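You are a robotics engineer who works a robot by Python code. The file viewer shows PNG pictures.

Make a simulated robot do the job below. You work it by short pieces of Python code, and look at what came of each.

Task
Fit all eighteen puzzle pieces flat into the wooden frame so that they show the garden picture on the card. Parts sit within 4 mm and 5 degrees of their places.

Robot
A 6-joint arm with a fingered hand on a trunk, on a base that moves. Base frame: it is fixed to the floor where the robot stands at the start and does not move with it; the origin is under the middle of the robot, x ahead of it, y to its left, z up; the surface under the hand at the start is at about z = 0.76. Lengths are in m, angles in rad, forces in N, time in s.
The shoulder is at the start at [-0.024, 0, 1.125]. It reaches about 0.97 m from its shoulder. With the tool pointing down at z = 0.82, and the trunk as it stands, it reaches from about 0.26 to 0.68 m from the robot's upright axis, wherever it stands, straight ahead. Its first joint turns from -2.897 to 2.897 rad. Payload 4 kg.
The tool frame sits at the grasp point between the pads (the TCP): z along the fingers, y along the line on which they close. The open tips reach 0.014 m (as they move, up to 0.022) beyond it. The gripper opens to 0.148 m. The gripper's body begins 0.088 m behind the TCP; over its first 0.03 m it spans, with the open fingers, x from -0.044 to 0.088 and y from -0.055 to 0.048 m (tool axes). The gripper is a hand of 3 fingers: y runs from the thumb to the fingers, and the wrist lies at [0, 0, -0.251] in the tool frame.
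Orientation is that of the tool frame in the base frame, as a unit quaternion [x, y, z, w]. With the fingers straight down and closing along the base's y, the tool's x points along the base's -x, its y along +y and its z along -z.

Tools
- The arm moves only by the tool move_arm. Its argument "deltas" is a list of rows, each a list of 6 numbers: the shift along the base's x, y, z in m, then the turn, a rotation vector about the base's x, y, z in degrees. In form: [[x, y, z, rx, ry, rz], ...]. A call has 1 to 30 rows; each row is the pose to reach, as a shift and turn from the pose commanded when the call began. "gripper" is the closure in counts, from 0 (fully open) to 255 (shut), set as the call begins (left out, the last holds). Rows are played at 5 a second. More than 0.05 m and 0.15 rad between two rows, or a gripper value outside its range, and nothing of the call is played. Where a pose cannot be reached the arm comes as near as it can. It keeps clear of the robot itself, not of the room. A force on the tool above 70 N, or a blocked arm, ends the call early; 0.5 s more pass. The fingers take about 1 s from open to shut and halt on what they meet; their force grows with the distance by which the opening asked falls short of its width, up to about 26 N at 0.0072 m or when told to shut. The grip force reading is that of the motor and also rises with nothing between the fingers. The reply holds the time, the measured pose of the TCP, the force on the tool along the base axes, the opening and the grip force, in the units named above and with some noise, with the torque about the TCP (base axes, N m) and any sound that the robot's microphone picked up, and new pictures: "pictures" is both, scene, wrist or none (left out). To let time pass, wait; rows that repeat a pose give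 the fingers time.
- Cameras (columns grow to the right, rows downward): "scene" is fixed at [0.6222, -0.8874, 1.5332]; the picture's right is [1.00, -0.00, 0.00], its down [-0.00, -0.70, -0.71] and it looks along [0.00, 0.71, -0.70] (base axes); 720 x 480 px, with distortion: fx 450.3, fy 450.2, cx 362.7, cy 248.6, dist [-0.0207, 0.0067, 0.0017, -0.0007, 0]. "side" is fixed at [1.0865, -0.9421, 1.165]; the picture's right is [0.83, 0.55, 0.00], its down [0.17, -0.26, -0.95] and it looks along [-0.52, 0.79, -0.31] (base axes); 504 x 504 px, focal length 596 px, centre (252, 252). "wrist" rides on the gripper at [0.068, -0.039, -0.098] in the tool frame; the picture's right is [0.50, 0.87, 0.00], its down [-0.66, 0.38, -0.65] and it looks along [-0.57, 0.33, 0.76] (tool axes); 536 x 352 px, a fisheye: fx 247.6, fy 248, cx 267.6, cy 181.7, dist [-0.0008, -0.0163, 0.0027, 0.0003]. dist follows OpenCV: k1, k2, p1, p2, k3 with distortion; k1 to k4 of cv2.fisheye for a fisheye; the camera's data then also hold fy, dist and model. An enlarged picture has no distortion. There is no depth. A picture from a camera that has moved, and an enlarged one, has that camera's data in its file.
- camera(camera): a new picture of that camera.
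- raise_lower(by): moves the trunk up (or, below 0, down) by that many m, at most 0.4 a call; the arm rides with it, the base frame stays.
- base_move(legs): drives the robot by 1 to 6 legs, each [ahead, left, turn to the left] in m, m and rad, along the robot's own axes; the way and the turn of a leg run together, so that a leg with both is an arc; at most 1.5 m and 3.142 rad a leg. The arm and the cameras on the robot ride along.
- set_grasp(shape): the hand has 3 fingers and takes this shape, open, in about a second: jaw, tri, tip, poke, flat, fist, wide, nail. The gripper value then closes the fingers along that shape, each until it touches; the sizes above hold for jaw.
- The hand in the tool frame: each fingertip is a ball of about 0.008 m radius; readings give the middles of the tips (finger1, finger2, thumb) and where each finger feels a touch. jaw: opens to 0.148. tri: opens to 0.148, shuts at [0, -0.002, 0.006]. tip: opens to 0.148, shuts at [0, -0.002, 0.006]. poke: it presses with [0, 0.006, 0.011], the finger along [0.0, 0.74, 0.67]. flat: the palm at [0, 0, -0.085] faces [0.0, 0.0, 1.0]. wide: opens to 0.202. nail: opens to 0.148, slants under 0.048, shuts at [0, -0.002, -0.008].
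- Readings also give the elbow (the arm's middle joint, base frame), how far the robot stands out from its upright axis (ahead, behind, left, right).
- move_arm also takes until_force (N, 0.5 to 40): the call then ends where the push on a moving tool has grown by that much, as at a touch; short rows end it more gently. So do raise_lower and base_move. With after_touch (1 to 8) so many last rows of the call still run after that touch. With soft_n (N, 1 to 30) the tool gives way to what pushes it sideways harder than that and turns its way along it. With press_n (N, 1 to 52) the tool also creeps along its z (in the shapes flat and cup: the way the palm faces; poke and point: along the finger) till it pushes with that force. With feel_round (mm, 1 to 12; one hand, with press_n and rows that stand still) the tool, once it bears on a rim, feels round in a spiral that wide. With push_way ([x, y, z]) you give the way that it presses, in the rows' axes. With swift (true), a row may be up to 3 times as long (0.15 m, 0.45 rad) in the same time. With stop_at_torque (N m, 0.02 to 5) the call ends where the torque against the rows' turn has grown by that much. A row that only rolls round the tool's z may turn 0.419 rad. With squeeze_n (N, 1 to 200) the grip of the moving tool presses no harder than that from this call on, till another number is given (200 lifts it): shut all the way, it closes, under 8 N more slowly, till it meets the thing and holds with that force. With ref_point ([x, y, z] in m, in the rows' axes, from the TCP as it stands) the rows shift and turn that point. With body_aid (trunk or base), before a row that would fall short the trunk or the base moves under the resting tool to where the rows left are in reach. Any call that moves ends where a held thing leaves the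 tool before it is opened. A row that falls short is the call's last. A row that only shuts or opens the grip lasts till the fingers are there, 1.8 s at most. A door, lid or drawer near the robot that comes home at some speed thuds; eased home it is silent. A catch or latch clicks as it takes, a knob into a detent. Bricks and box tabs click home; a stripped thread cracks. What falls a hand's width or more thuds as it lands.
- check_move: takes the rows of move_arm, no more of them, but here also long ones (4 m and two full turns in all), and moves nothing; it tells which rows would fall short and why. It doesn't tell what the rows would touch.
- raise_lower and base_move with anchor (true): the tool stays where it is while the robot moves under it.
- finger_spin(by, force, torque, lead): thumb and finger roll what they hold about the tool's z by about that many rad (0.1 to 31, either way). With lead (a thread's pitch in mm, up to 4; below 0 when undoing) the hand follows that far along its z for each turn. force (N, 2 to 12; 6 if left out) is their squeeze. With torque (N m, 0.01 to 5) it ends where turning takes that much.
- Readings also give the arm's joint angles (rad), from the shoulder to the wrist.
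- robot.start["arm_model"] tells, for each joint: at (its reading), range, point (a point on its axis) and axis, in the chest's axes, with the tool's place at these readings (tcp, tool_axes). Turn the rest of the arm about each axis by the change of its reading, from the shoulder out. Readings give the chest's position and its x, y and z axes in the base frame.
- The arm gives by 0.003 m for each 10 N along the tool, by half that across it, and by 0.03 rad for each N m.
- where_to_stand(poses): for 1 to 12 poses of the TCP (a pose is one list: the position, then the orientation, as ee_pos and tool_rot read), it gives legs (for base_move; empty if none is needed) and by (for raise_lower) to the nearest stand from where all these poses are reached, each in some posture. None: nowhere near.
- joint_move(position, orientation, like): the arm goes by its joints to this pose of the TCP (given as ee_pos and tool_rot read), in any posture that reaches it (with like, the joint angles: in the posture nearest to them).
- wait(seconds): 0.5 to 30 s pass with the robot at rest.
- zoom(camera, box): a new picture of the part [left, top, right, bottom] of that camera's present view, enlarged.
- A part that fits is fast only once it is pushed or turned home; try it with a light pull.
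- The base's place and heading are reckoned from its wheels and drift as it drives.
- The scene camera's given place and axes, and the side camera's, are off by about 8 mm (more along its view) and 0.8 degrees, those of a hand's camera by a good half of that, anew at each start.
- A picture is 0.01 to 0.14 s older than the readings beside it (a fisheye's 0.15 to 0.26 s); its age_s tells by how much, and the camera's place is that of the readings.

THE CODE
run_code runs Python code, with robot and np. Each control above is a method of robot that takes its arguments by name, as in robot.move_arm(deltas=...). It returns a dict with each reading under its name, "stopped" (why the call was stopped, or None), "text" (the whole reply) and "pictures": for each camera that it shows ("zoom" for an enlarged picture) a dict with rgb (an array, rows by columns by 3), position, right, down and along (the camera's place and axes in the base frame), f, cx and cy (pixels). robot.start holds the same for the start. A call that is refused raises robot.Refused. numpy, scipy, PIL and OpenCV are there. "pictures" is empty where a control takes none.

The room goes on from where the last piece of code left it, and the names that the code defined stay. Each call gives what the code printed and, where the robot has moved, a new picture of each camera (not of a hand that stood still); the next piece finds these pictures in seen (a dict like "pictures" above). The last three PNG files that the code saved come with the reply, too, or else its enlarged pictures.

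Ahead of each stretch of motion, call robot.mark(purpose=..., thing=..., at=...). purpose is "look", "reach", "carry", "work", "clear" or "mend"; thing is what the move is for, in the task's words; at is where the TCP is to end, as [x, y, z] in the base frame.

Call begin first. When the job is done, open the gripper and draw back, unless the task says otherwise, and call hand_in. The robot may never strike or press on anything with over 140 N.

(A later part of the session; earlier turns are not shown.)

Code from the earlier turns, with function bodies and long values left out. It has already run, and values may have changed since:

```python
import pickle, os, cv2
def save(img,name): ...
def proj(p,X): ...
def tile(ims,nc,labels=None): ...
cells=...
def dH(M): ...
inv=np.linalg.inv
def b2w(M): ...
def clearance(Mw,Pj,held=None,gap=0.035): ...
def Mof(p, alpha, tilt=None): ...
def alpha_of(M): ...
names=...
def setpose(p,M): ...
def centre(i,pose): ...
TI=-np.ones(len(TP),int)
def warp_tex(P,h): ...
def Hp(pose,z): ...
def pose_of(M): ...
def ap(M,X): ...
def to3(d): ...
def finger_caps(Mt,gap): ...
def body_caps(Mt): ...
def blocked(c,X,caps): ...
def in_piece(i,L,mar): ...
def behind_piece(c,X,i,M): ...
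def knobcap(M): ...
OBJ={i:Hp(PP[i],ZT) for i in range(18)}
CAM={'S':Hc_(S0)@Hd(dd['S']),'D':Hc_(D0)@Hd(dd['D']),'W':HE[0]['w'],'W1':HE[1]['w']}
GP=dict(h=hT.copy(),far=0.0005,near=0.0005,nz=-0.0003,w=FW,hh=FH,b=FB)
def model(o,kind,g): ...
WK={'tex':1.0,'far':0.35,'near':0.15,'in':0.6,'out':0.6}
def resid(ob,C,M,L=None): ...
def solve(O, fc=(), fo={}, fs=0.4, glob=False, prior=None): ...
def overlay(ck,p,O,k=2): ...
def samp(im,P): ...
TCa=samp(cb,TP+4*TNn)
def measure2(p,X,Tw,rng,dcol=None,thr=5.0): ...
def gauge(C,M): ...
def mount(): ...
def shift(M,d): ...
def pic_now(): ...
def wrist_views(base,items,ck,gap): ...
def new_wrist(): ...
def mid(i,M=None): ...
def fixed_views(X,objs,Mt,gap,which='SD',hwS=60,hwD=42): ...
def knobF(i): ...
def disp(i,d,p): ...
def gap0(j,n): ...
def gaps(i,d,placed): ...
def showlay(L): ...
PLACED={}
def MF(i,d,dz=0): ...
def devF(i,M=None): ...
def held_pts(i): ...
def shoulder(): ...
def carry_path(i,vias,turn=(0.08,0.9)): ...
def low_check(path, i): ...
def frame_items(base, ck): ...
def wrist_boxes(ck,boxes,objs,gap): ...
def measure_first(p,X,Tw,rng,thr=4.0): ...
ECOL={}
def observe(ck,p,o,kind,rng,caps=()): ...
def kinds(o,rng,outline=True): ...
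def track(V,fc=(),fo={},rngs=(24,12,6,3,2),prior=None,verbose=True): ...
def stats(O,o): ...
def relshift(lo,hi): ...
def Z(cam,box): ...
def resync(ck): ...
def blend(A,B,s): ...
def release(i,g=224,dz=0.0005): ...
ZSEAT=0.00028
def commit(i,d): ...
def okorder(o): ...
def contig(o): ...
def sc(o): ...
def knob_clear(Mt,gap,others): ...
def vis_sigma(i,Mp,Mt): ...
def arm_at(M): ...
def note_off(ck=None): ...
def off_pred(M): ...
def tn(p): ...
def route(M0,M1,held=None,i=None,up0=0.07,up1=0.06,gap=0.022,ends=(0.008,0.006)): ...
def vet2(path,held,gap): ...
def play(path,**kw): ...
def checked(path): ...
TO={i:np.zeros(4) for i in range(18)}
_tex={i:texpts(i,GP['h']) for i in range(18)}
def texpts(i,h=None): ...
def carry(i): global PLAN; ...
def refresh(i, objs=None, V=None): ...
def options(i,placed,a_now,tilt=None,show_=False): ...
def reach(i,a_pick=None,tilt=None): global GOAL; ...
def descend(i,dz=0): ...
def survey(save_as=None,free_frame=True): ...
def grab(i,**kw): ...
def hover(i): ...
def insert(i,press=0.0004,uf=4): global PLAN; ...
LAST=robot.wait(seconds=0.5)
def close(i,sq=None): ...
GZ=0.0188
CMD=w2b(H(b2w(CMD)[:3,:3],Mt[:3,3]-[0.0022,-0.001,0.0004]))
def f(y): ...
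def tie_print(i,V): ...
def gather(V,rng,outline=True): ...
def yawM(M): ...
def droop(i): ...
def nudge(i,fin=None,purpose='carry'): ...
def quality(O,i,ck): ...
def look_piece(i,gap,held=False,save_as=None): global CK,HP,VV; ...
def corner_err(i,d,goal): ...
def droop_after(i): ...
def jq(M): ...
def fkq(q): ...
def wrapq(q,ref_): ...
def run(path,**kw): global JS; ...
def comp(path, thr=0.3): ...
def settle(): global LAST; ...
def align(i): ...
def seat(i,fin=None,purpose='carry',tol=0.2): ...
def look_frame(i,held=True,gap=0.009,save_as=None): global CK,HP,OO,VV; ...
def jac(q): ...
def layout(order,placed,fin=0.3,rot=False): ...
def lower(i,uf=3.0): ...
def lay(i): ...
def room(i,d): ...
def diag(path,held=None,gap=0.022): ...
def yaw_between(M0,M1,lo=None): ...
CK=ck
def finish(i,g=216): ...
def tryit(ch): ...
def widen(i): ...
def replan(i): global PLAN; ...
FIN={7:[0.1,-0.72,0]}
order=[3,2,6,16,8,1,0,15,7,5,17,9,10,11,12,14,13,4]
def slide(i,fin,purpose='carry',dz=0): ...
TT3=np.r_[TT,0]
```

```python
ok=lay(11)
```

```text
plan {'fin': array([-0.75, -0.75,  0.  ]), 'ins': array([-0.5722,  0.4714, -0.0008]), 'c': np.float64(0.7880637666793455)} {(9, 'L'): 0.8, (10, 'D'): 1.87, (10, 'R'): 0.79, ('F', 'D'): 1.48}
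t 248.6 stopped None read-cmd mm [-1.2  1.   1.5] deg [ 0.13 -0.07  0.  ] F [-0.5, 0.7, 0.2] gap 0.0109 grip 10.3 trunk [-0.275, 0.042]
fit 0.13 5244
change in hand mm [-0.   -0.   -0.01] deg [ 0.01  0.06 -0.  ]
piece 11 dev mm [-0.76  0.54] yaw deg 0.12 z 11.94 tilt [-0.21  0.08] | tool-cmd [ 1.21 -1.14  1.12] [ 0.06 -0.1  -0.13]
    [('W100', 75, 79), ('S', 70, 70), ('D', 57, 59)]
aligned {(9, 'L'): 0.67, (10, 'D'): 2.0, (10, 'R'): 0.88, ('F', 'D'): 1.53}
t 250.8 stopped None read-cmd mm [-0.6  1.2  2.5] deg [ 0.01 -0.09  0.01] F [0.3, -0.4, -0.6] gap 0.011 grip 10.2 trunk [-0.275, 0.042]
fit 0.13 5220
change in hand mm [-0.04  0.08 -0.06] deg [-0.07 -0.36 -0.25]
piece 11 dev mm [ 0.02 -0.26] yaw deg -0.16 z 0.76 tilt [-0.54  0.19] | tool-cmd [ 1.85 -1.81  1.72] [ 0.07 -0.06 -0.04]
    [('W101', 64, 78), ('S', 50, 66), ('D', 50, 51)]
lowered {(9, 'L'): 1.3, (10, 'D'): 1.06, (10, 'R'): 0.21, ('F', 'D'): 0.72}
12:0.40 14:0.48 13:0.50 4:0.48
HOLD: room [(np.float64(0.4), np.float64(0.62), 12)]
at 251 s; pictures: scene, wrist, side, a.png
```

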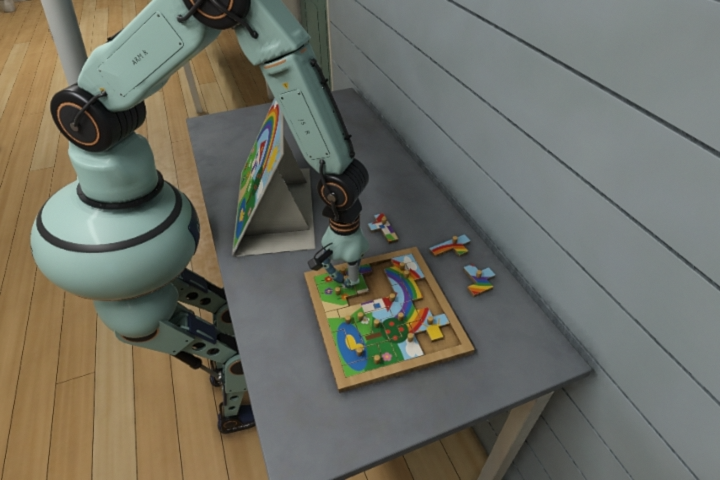

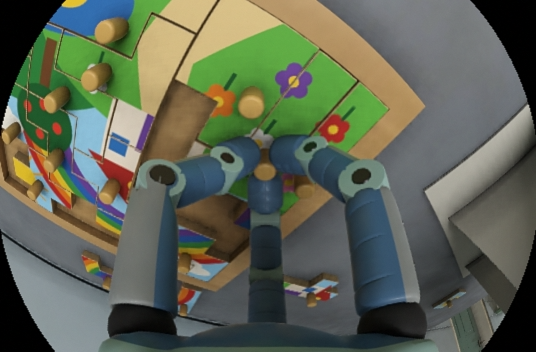

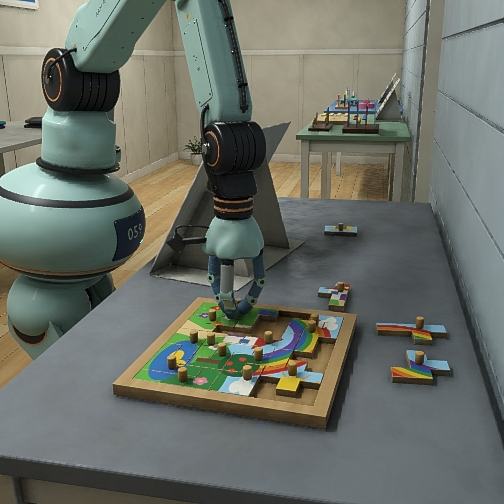

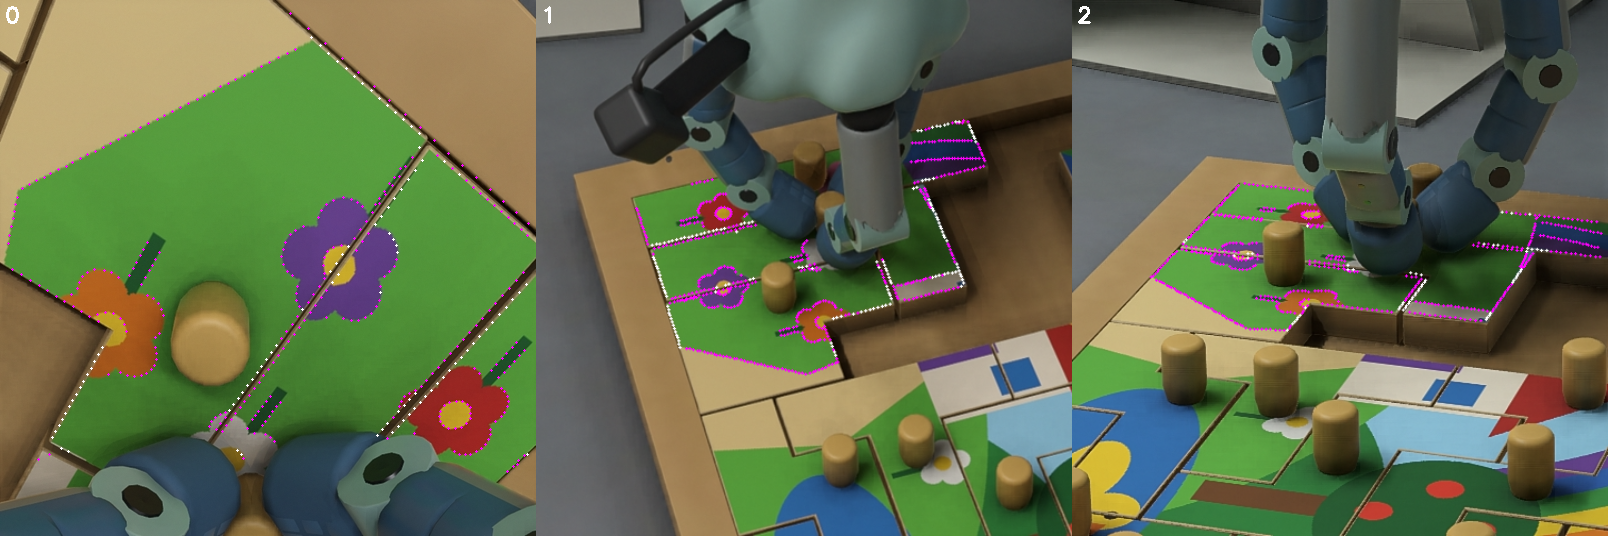

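```python
d=slide(11,[-0.95,-0.9,0],dz=-0.0002);bad=room(11,d);print(bad)
if not bad and devF(11)[1]<1.0: ok=finish(11)
```

```text
t 251.6 stopped None read-cmd mm [-0.   0.   1.7] deg [ 0.01 -0.09 -0.15] F [-0.4, 0.5, 0.9] gap 0.011 grip 10.9 trunk [-0.275, 0.042]
fit 0.13 5205
change in hand mm [ 0.17 -0.04  0.19] deg [ 0.2   0.28 -0.04]
piece 11 dev mm [-1.4  -0.76] yaw deg -0.18 z 0.25 tilt [-0.32 -0.06] | tool-cmd [ 1.82 -1.2   1.22] [ 0.04 -0.12 -0.18]
    [('W102', 78, 79), ('S', 67, 67), ('D', 50, 51)]
slid {(9, 'L'): -0.14, (10, 'D'): 0.55, (10, 'R'): 1.63, ('F', 'D'): 0.22}
12:0.64 14:0.48 13:0.50 4:0.48
[]
t 253.1 stopped None read-cmd mm [-0.3  0.6  1. ] deg [ 0.01 -0.09 -0.15] F [0.6, -1.4, -0.1] gap 0.0222 grip 0.0 trunk [-0.275, 0.042]
hp z 17.0 None
fit 0.13 5116
piece 11 dev mm [-1.47 -0.79] yaw deg -0.19 z 0.21 tilt [-0.24 -0.11] | tool-cmd [ 1.74 -1.22  0.35] [ 0.06 -0.08 -0.18]
    [('W103', 85, 87), ('S', 68, 68), ('D', 46, 47)]
LAID 11 [-1.47 -0.79] -0.19 {(9, 'L'): -0.22, (10, 'D'): 0.5, (10, 'R'): 1.7, ('F', 'D'): 0.18}
at 253 s; pictures: scene, wrist, side, a.png
```

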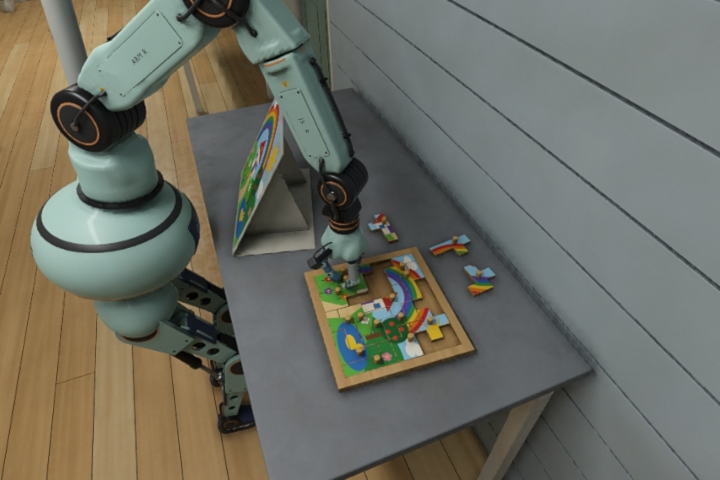

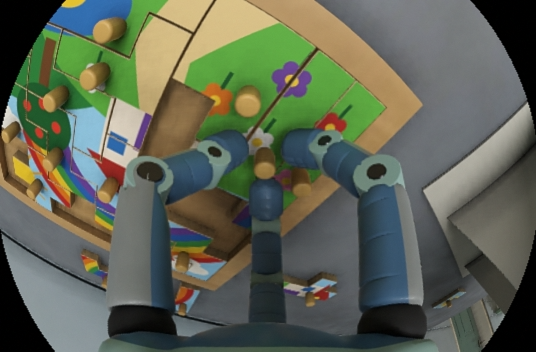

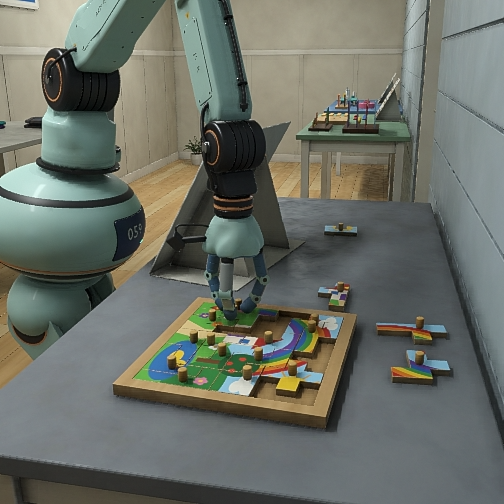

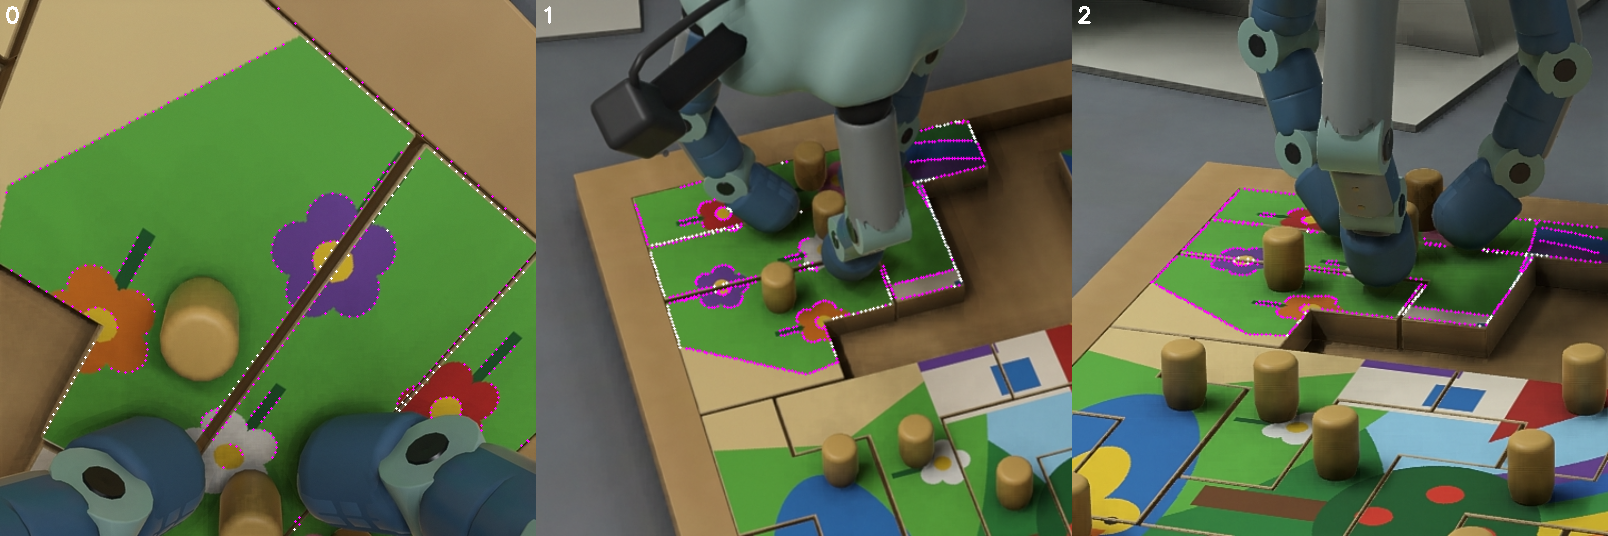

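```python
print(cells[12],names[12]);grab(12);survey()
```

```text
[(3, 4), (3, 3), (3, 5), (3, 6), (2, 4)] Y piece with the house
12 [  0.95  80.   171.76   0.08  11.59   0.11   0.16  -1.18  -0.09  44.94  87.6 ]
route rows 11 easel 0.101 wall 0.164 turn -39
t 255.7 stopped None read-cmd mm [-0.6  0.1  1.9] deg [ 0.    0.   -0.05] F [-0.1, 0.7, 0.6] gap 0.0222 grip 0.1 trunk [-0.275, 0.042]
knob in tool mm [-0.46 -0.61 40.91] | (np.int64(84), 88) W104 tex n85 0.09/0.12; W104 edge n105 0.19/0.30 | tool-cmd [1.2 0.2 1. ]
down by picture -22.1 by model -22.0
t 257.1 stopped None read-cmd mm [ 0.  -0.   0.4] deg [ 0.    0.   -0.05] F [0.9, 0.0, 1.0] gap 0.0222 grip 0.1 trunk [-0.275, 0.042]
t 258.3 stopped None read-cmd mm [-0.3 -0.1  0.3] deg [ 0.    0.   -0.05] F [0.2, 0.4, -0.5] gap 0.0082 grip 10.6 trunk [-0.275, 0.042]
[[0.0061, 0.0026, 0.0063], [-0.0049, 0.0031, 0.0057], [0.0006, -0.0046, 0.0049]] [[0.0106, 0.0055, 0.0063], [-0.0093, 0.0052, 0.0059], [0.0004, -0.0109, 0.0048]]
moved by the grip mm [-0.64 -0.18  0.81] deg [-0.1   0.17 -1.46]
knob in tool mm [ 0.34  0.14 17.93] | (np.int64(47), 63) D tex n99 0.01/0.13; D edge n105 0.14/0.32; S tex n100 -0.04/0.13; S edge n107 -0.50/0.68; W105 tex n57 0.18/0.25; W105 edge n86 0.28/0.49 | tool-cmd [ 1.  -0.4  0.8]
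frame moved [-0.05 -0.03  0.07]
  3: 0.43 -0.65 0.14°  ;  2: 0.62 -0.32 0.15°  ;  6: 0.09 -0.88 -0.18°  ;  16: 0.14 -0.61 0.24°  ;  8: -0.09 -0.46 0.25°  ;  1: -0.32 -0.63 0.07°  ;  0: 0.20 -0.65 0.20°  ;  15: 0.10 0.01 0.34°  ;  7: 0.06 -0.37 0.11°  ;  5: -0.61 0.00 -0.06°  ;  17: -1.00 0.48 0.09°  ;  9: -0.95 -0.66 0.02°  ;  10: -0.31 -0.89 -0.05°  ;  11: -1.49 -0.85 -0.08°  ;
at 258 s; pictures: scene, wrist, side, a.png, b.png
```

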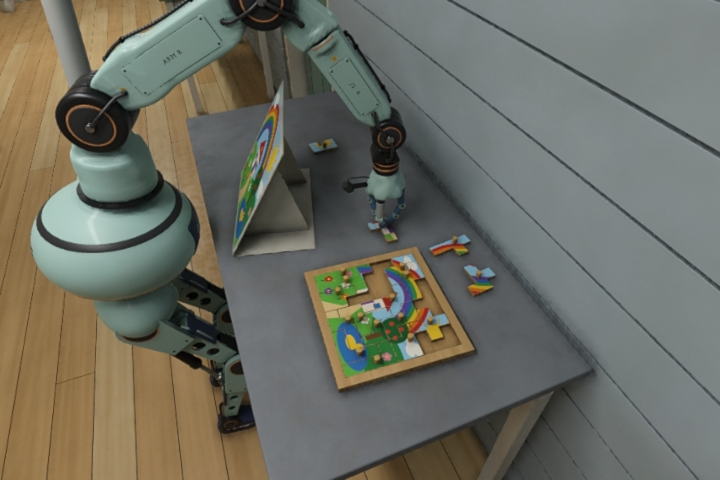

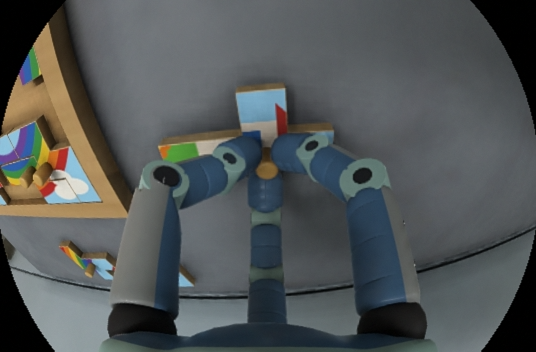

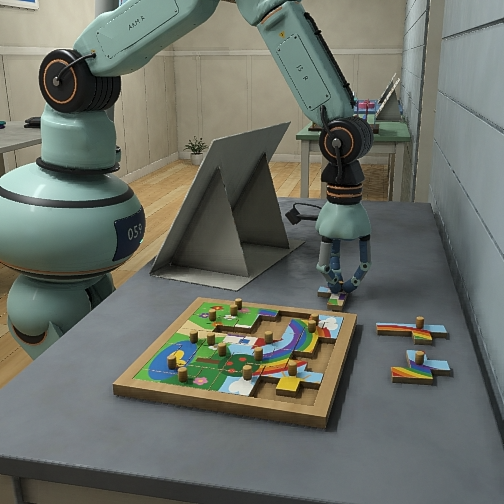

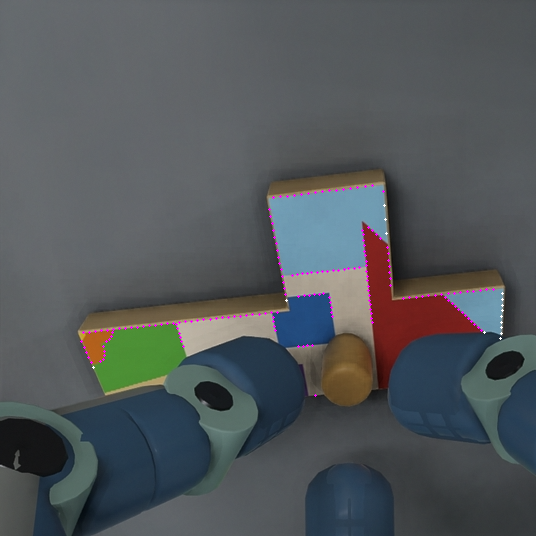

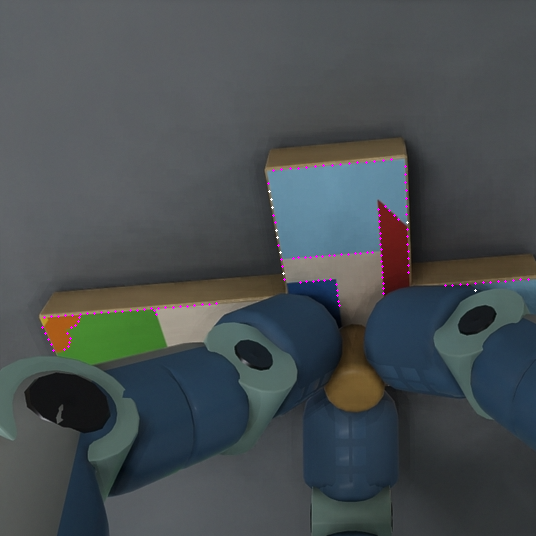

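```python
rest=[j for j in order if j not in PLACED and j!=12]
for ch in([-0.3,-0.65,0],[0,-0.65,0],[0.3,-0.65,0],[0,-0.2,0],[-0.6,-0.65,0]):a=tryit({12:ch})
hover(12)
```

```text
{12: [-0.3, -0.65, 0]} 28.06 14:0.48 13:0.50 4:0.48
{12: [0, -0.65, 0]} 28.06 14:0.48 13:0.50 4:0.48
{12: [0.3, -0.65, 0]} 28.06 14:0.48 13:0.50 4:0.48
{12: [0, -0.2, 0]} 28.06 14:0.48 13:0.50 4:0.48
{12: [-0.6, -0.65, 0]} 28.06 14:0.48 13:0.50 4:0.48
plan {'fin': array([-0.214 , -0.7096,  0.0007]), 'ins': array([-0.4051, -0.6302,  0.0034]), 'c': np.float64(0.5648444726827713)}
route rows 16 easel 0.110 wall 0.164 turn -90
over knobs 9.000
t 261.8 stopped None read-cmd mm [-0.4 -0.1  1.2] deg [-0.11 -0.16 -0.07] F [-0.1, -1.1, -0.5] gap 0.0081 grip 9.7 trunk [-0.275, 0.042]
fit 0.15 6539
change in hand mm [0.01 0.09 0.14] deg [-0.33 -0.3   0.55]
piece 12 dev mm [-0.63 -1.06] yaw deg 0.70 z 15.06 tilt [-0.47  0.07] | tool-cmd [ 1.99 -0.83  1.17] [-0.08 -0.29 -0.04]
    [('W106', 68, 73), ('S', 83, 83), ('D', 98, 99)]
{(8, 'R'): 1.09, (8, 'U'): 0.94, (11, 'D'): -0.19, (7, 'R'): 0.45, (11, 'L'): 1.43, (10, 'L'): 0.74, (10, 'D'): 0.2}
at 262 s; pictures: scene, wrist, side, a.png
```

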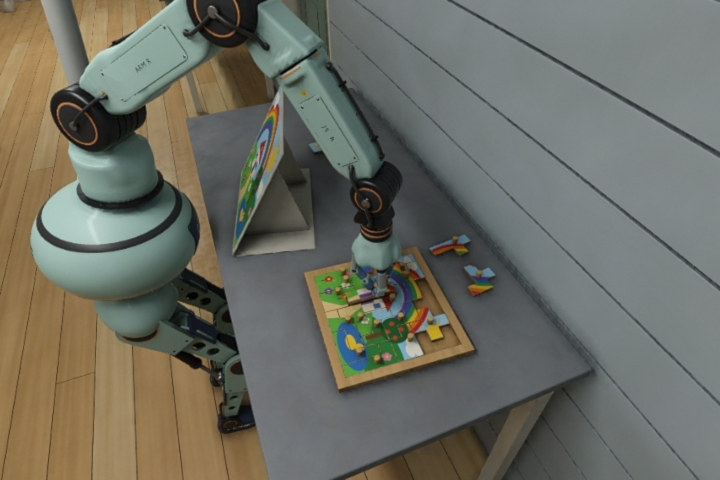

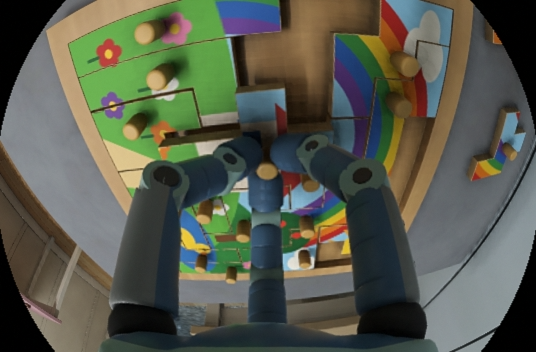

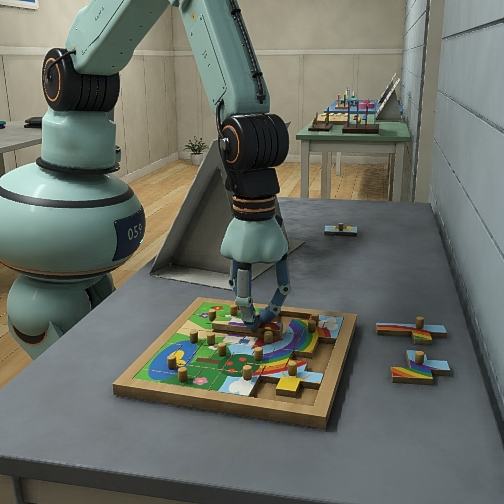

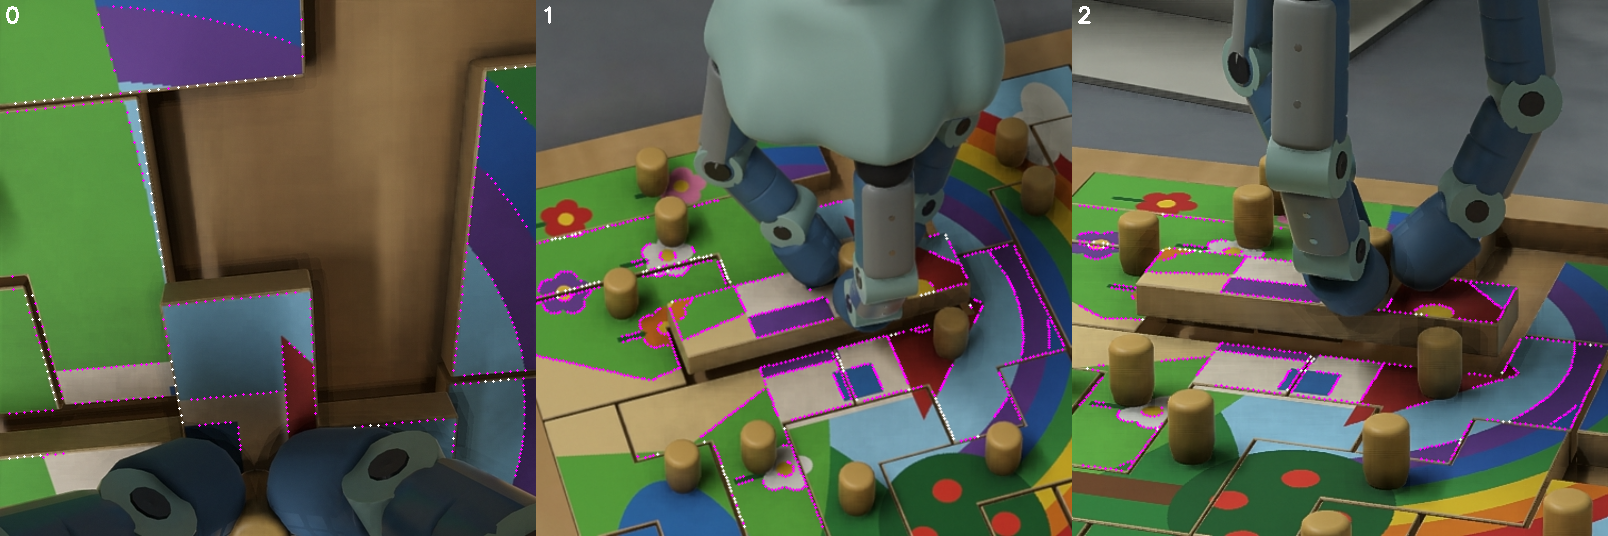

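```python
ok=lay(12)
```

```text
plan {'fin': array([-0.2478, -0.7166, -0.    ]), 'ins': array([-0.4215, -0.6022,  0.0029]), 'c': np.float64(0.553569720529594)} {(8, 'R'): 0.92, (8, 'U'): 0.55, (11, 'D'): 0.63, (7, 'R'): 0.85, (11, 'L'): 1.52, (10, 'L'): 0.59, (10, 'D'): 0.78}
t 263.2 stopped None read-cmd mm [-0.2 -0.4  1.7] deg [-0.21 -0.23  0.21] F [0.5, -0.5, -0.3] gap 0.0081 grip 9.8 trunk [-0.275, 0.042]
fit 0.15 6562
change in hand mm [0.   0.01 0.01] deg [-0.   -0.03  0.  ]
piece 12 dev mm [-0.3  -0.16] yaw deg 0.21 z 11.59 tilt [-0.5   0.08] | tool-cmd [ 2.45 -0.86  0.91] [-0.08 -0.29  0.  ]
    [('W107', 68, 73), ('S', 83, 83), ('D', 84, 87)]
aligned {(8, 'R'): 0.82, (8, 'U'): 0.12, (11, 'D'): 1.05, (7, 'R'): 0.67, (11, 'L'): 1.68, (10, 'L'): 0.75, (10, 'D'): 1.21}
t 265.5 stopped None read-cmd mm [-0.8 -0.1  1.8] deg [-0.18 -0.07 -0.22] F [0.9, 0.1, 0.4] gap 0.0081 grip 10.4 trunk [-0.275, 0.042]
fit 0.15 6737
change in hand mm [ 0.15 -0.06 -0.38] deg [ 0.03  0.12 -0.02]
piece 12 dev mm [-0.32 -1.24] yaw deg -0.32 z 0.89 tilt [-0.35  0.09] | tool-cmd [ 1.95 -0.83  1.86] [-0.07 -0.24 -0.29]
    [('W108', 66, 74), ('S', 86, 86), ('D', 82, 84)]
lowered {(8, 'R'): 0.49, (8, 'U'): 1.08, (11, 'D'): 0.24, (7, 'R'): 0.92, (11, 'L'): 1.44, (10, 'L'): 0.22, (10, 'D'): 0.1}
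14:0.48 13:0.50 4:0.48
t 266.5 stopped None read-cmd mm [-0.8 -0.1  1.8] deg [-0.18 -0.07 -0.22] F [0.5, -0.8, 0.6] gap 0.0233 grip 0.1 trunk [-0.275, 0.042]
hp z 18.2 None
fit 0.15 6868
piece 12 dev mm [-0.62 -1.21] yaw deg -0.37 z 0.30 tilt [-0.06 -0.03] | tool-cmd [ 1.85 -0.86  1.3 ] [-0.08 -0.26 -0.29]
    [('W109', 66, 66), ('S', 100, 101), ('D', 85, 89)]
LAID 12 [-0.62 -1.21] -0.37 {(8, 'R'): 0.76, (8, 'U'): 1.04, (11, 'D'): 0.27, (7, 'R'): 1.24, (11, 'L'): 1.11, (10, 'L'): -0.15, (10, 'D'): 0.12}
at 267 s; pictures: scene, wrist, side, a.png
```

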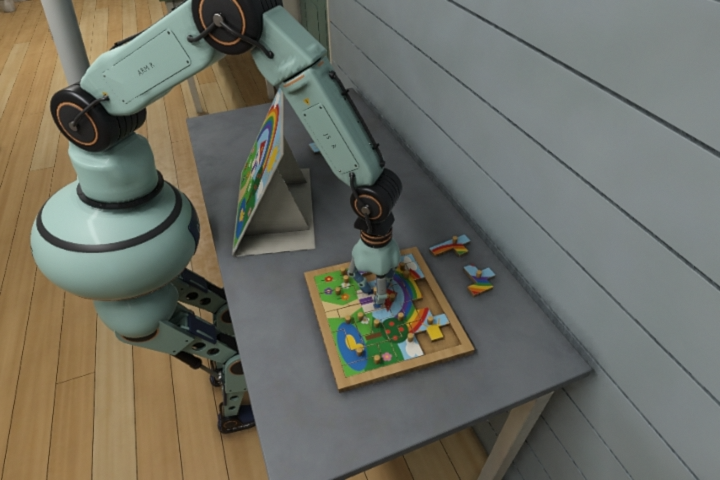

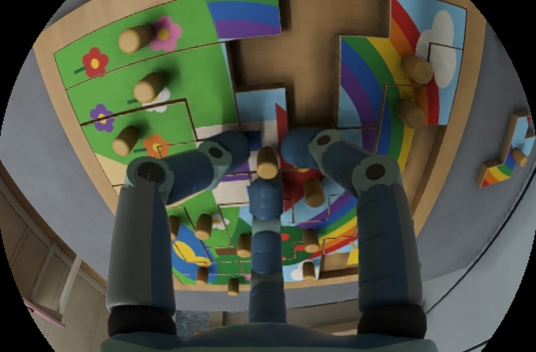

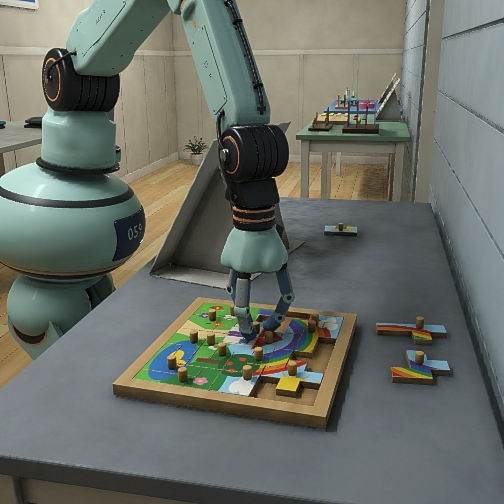

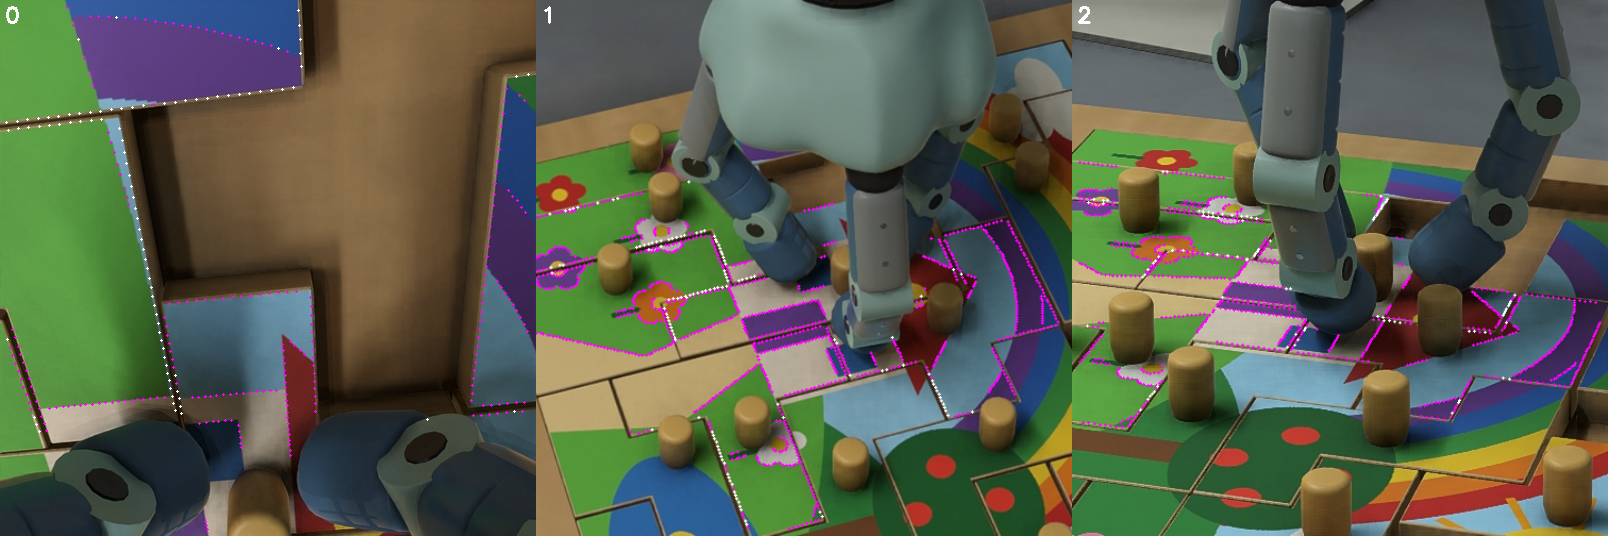

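```python
order=[3,2,6,16,8,1,0,15,7,5,17,9,10,11,12,4,13,14]
print(cells[4],names[4]);i=4
Mp=MF(i,np.zeros(3),ZSEAT);dth=np.degrees(pose_of(Mp)[2]-pose_of(OBJ[i])[2]);print(dth,tn(Mp[:3,3]),alpha_of(b2w(CMD)),LAST['joint angles'])
STEP=0.175;others=[MF(j,np.zeros(3),0)[:3,3] for j in PLACED]
for a in range(0,360,15):
    Mg=Mof(OBJ[i][:3,3]+[0,0,GZ],a-dth);Mt=Mp@inv(OBJ[i])@Mg
    qg,eg,Pg=arm_at(Mg);qt,et,Pt=arm_at(shift(Mt,TT3*STEP));ce,cw=clearance(Mg,Pg,gap=0.022)
    print(a,'pick %.0f'%((a-dth)%360),'sig %.3f'%vis_sigma(i,shift(Mp,[0,0,0.0135]),shift(Mt,[0,0,0.0135])),'kc %.1f'%(knob_clear(Mt,0.022,others)*1000),'ce %.3f cw %.3f'%(ce,cw),'q7 %.2f %.2f'%(qg[6],qt[6]),'q4 %.2f %.2f'%(qg[3],qt[3]))
```

```text
[(9, 1), (8, 0), (9, 0), (9, 2), (8, 2)] U piece with the sun
-6.336850914406809 [ 0.5738 -0.6429] 80.77089035295589 [0.665, 0.824, 0.0, 1.66, 0.154, 0.552, -0.103]
0 pick 6 sig 0.153 kc 13.7 ce 0.057 cw 0.145 q7 2.55 1.43 q4 1.50 1.43
15 pick 21 sig 0.149 kc 9.4 ce 0.057 cw 0.150 q7 2.29 1.17 q4 1.50 1.43
30 pick 36 sig 0.135 kc 8.5 ce 0.057 cw 0.161 q7 2.03 0.91 q4 1.50 1.43
45 pick 51 sig 0.089 kc 11.4 ce 0.057 cw 0.176 q7 1.77 0.65 q4 1.50 1.43
60 pick 66 sig 0.088 kc 16.8 ce 0.057 cw 0.193 q7 1.51 0.39 q4 1.50 1.43
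75 pick 81 sig 0.089 kc 15.5 ce 0.057 cw 0.193 q7 1.24 0.13 q4 1.50 1.43
90 pick 96 sig 0.120 kc 13.7 ce 0.057 cw 0.193 q7 0.98 -0.14 q4 1.50 1.43
105 pick 111 sig 0.123 kc 15.7 ce 0.057 cw 0.193 q7 0.72 -0.40 q4 1.50 1.43
120 pick 126 sig 0.122 kc 13.7 ce 0.057 cw 0.193 q7 0.46 -0.66 q4 1.50 1.43
135 pick 141 sig 0.154 kc 9.4 ce 0.057 cw 0.193 q7 0.20 -0.92 q4 1.50 1.43
150 pick 156 sig 0.163 kc 8.5 ce 0.057 cw 0.193 q7 -0.07 -1.18 q4 1.50 1.43
165 pick 171 sig 0.166 kc 11.4 ce 0.057 cw 0.193 q7 -0.33 -1.45 q4 1.50 1.43
180 pick 186 sig 0.140 kc 16.8 ce 0.057 cw 0.193 q7 -0.59 -1.71 q4 1.50 1.43
195 pick 201 sig 0.172 kc 15.5 ce 0.057 cw 0.193 q7 -0.85 -1.97 q4 1.50 1.43
210 pick 216 sig 0.188 kc 13.7 ce 0.057 cw 0.193 q7 -1.11 -2.23 q4 1.50 1.43
225 pick 231 sig 0.225 kc 15.7 ce 0.057 cw 0.193 q7 -1.37 -2.49 q4 1.50 1.43
240 pick 246 sig 0.228 kc 13.7 ce 0.057 cw 0.193 q7 -1.64 -2.75 q4 1.50 1.43
255 pick 261 sig 0.231 kc 9.4 ce 0.057 cw 0.193 q7 -1.90 -3.02 q4 1.50 1.43
270 pick 276 sig 0.197 kc 8.5 ce 0.057 cw 0.193 q7 -2.16 3.00 q4 1.50 1.43
285 pick 291 sig 0.161 kc 11.4 ce 0.057 cw 0.193 q7 -2.42 2.74 q4 1.50 1.43
300 pick 306 sig 0.142 kc 16.8 ce 0.057 cw 0.179 q7 -2.68 2.48 q4 1.50 1.43
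315 pick 321 sig 0.119 kc 15.5 ce 0.057 cw 0.163 q7 -2.94 2.22 q4 1.50 1.43
330 pick 336 sig 0.112 kc 13.7 ce 0.057 cw 0.152 q7 3.08 1.96 q4 1.50 1.43
345 pick 351 sig 0.102 kc 15.7 ce 0.057 cw 0.146 q7 2.81 1.70 q4 1.50 1.43
at 267 s; pictures: none, as the robot has not moved
```

```python
grab(4,a_pick=72);survey()
```

```text
route rows 19 easel 0.061 wall 0.193 turn -9
t 270.8 stopped None read-cmd mm [-0.8 -0.1  2.6] deg [-0.06  0.1   0.03] F [-0.1, -0.2, 0.4] gap 0.0234 grip 0.1 trunk [-0.275, 0.042]
knob in tool mm [ 0.55  0.08 38.76] | (np.int64(38), 49) W110 tex n49 -0.19/0.21; W110 edge n122 -0.35/0.57 | tool-cmd [ 1.6 -0.3 -0.7]
down by picture -20.0 by model -22.0
t 272.0 stopped None read-cmd mm [-0.6  1.2  1.9] deg [-0.06  0.1   0.03] F [0.7, -0.2, -0.6] gap 0.0234 grip 0.1 trunk [-0.275, 0.042]
t 273.3 stopped None read-cmd mm [-0.6  1.2  2. ] deg [-0.06  0.1   0.03] F [1.2, -0.1, 0.7] gap 0.0084 grip 10.3 trunk [-0.275, 0.042]
[[0.0035, 0.003, 0.0061], [-0.006, 0.0029, 0.0063], [0.0005, -0.0058, 0.0062]] [[0.009, 0.0046, 0.0065], [-0.0098, 0.0066, 0.0067], [0.0004, -0.012, 0.0052]]
moved by the grip mm [-0.2  -2.22  0.7 ] deg [-0.34 -0.36 -1.75]
knob in tool mm [-0.87 -0.78 19.15] | (np.int64(22), 24) D tex n70 -0.01/0.26; D edge n137 -0.32/0.36; S tex n64 -0.05/0.17; S edge n115 -0.45/0.65; W111 tex n24 -0.34/0.34; W111 edge n104 -0.26/0.36 | tool-cmd [ 1.  -0.7  0.3]
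frame moved [-0.05 -0.04  0.06]
  3: 0.43 -0.65 0.15°  ;  2: 0.62 -0.32 0.14°  ;  6: 0.09 -0.88 -0.17°  ;  16: 0.14 -0.61 0.24°  ;  8: -0.10 -0.46 0.25°  ;  1: -0.32 -0.63 0.07°  ;  0: 0.20 -0.65 0.20°  ;  15: 0.10 0.01 0.34°  ;  7: 0.06 -0.37 0.11°  ;  5: -0.61 0.00 -0.06°  ;  17: -1.00 0.48 0.09°  ;  9: -0.95 -0.67 0.02°  ;  10: -0.31 -0.89 -0.05°  ;  11: -1.49 -0.85 -0.09°  ;  12: -0.62 -1.22 -0.32°  ;
at 273 s; pictures: scene, wrist, side, a.png, b.png
```

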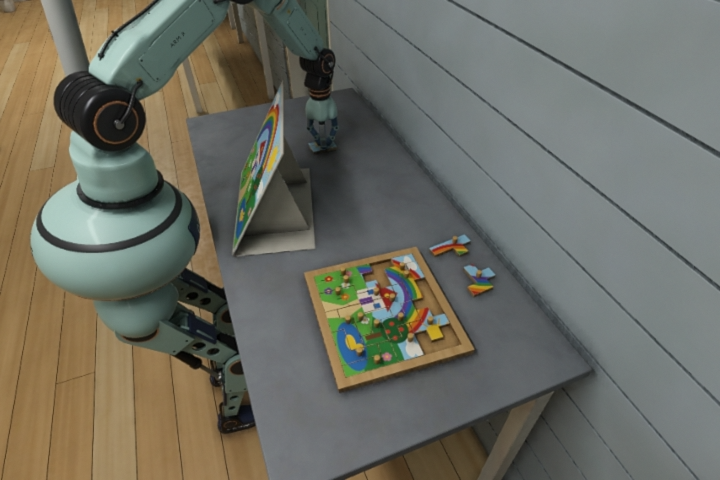

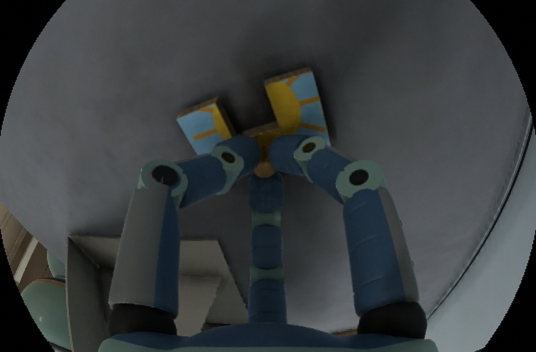

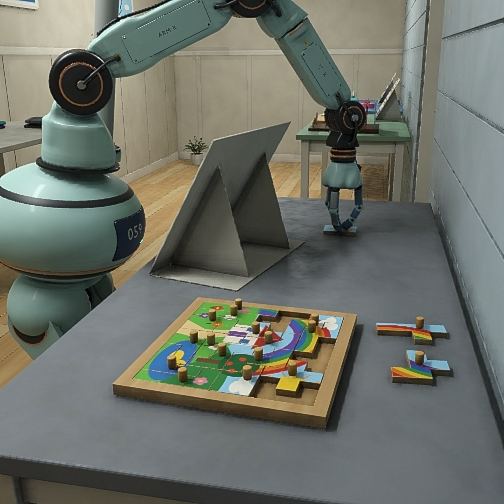

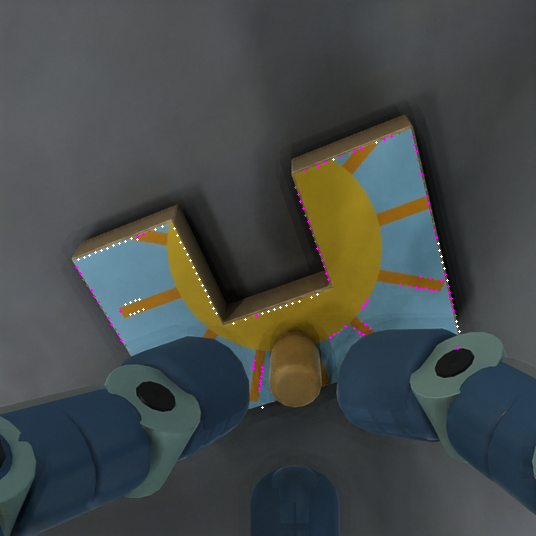

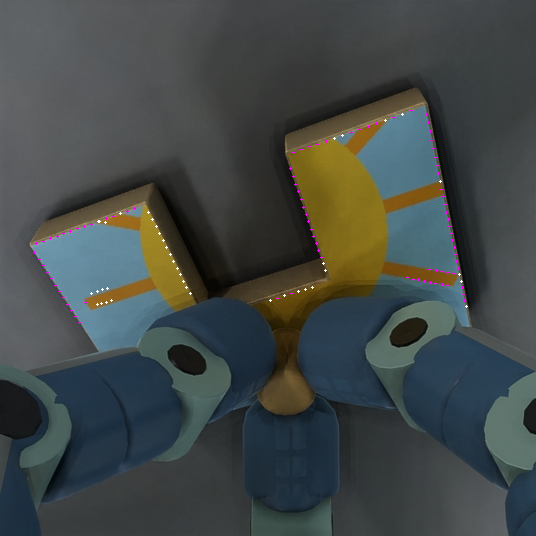

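```python
i=4;base,ck=new_wrist();CAM[ck]=CAM[CK].copy();keep=OBJ[4].copy()
V=wrist_views(base,[([i],mid(i),85)],ck,0.009)
O=track(V,fo={i:range(6)},rngs=(8,6,4,3,2));print(stats(O,i),(dH(inv(keep)@OBJ[4])[:3]*1000).round(2),np.degrees(dH(inv(keep)@OBJ[4])[3:]).round(2))
im=overlay(ck,V[0][1],O,2)
for q in proj(setpose(V[0][1],CAM[ck]),ap(OBJ[4],texpts(4)[0])):
    cv2.circle(im,(int(q[0]*2+.5),int(q[1]*2+.5)),0,(255,0,0),-1)
save(im[100:900],'a.png');print(TO[4],len(texpts(4)[0]))
```

```text
fit 0.16 127
W112 tex n17 -0.13/0.14; W112 edge n104 -0.18/0.33 [ 0.09 -0.01  0.11] [-0.44 -0.68 -0.12]
[-0.0008  0.0001  0.0001  0.    ] 89
at 273 s; pictures: a.png
```

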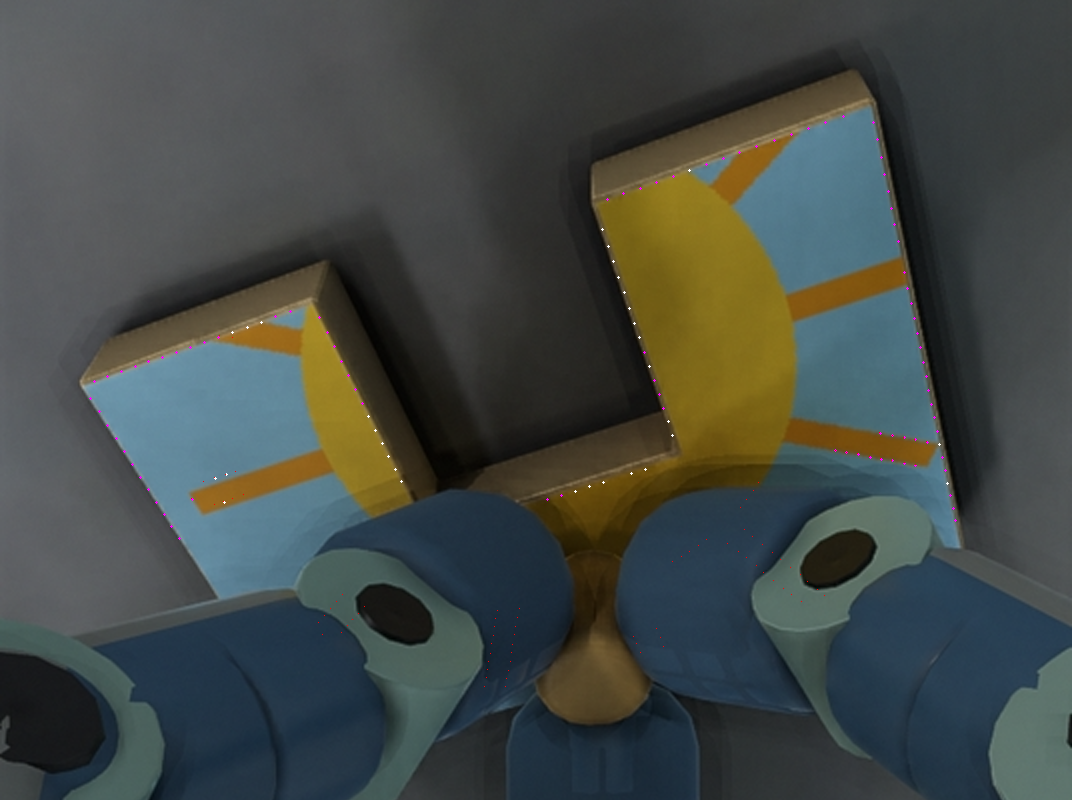

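```python
print(WK,type(_tex),TCa.shape,TI.shape,GP)
Mt=resync(ck);OBJ[4]=keep.copy()
VF=fixed_views(mid(i),[i],Mt,0.009,hwS=45,hwD=32)
for rng in(4,3,2,2):
    O=[x for x in gather(V+VF,rng) if x['kind']=='edge']
    e=ECOL[4]
    for x in O:   # blue borders only: yellow is too like the wood
        k=e[x['idx'],2]>e[x['idx'],0]
        for key in('idx','q','n','L'):x[key]=x[key][k]
    s=solve(O,fo={4:range(6)},fs=0.4)
print(stats(O,4),(dH(inv(keep)@OBJ[4])[:3]*1000).round(2),np.degrees(dH(inv(keep)@OBJ[4])[3:]).round(2),(inv(Mt)@OBJ[4])[:3,3]*1000,OBJ[4][:3,2],OBJ[4][2,3])
save(tile([overlay(ck,V[0][1],O,1)]+[cv2.resize(overlay(v[0],v[1],O,1)[:,119:-119] if v[0]=='S' else overlay(v[0],v[1],O,1),(536,536)) for v in VF],3),'a.png')
```

```text
{'tex': 1.0, 'far': 0.35, 'near': 0.15, 'in': 0.6, 'out': 0.6, 'edge': 0.6} <class 'dict'> (3858, 3) (3858,) {'h': array([-0.0291,  0.0055, -0.0086, -0.0252, -0.0186, -0.0037,  0.0026,  0.0247]), 'far': np.float64(0.0006700367378290671), 'near': np.float64(0.0006527479444226653), 'nz': np.float64(-0.0006591535976979016), 'w': np.float64(0.2615549822111806), 'hh': np.float64(0.23547445346046836), 'b': np.float64(0.01783274957054193), 'edge': 0.0007}
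D edge n119 -0.26/0.40; S edge n102 -0.56/0.62; W112 edge n53 0.05/0.14 [-0.11  0.02  0.01] [0.12 0.34 0.04] [-0.7802 -0.8427 19.1503] [0.0033 0.0017 1.    ] 0.769704151916317
at 273 s; pictures: a.png
```

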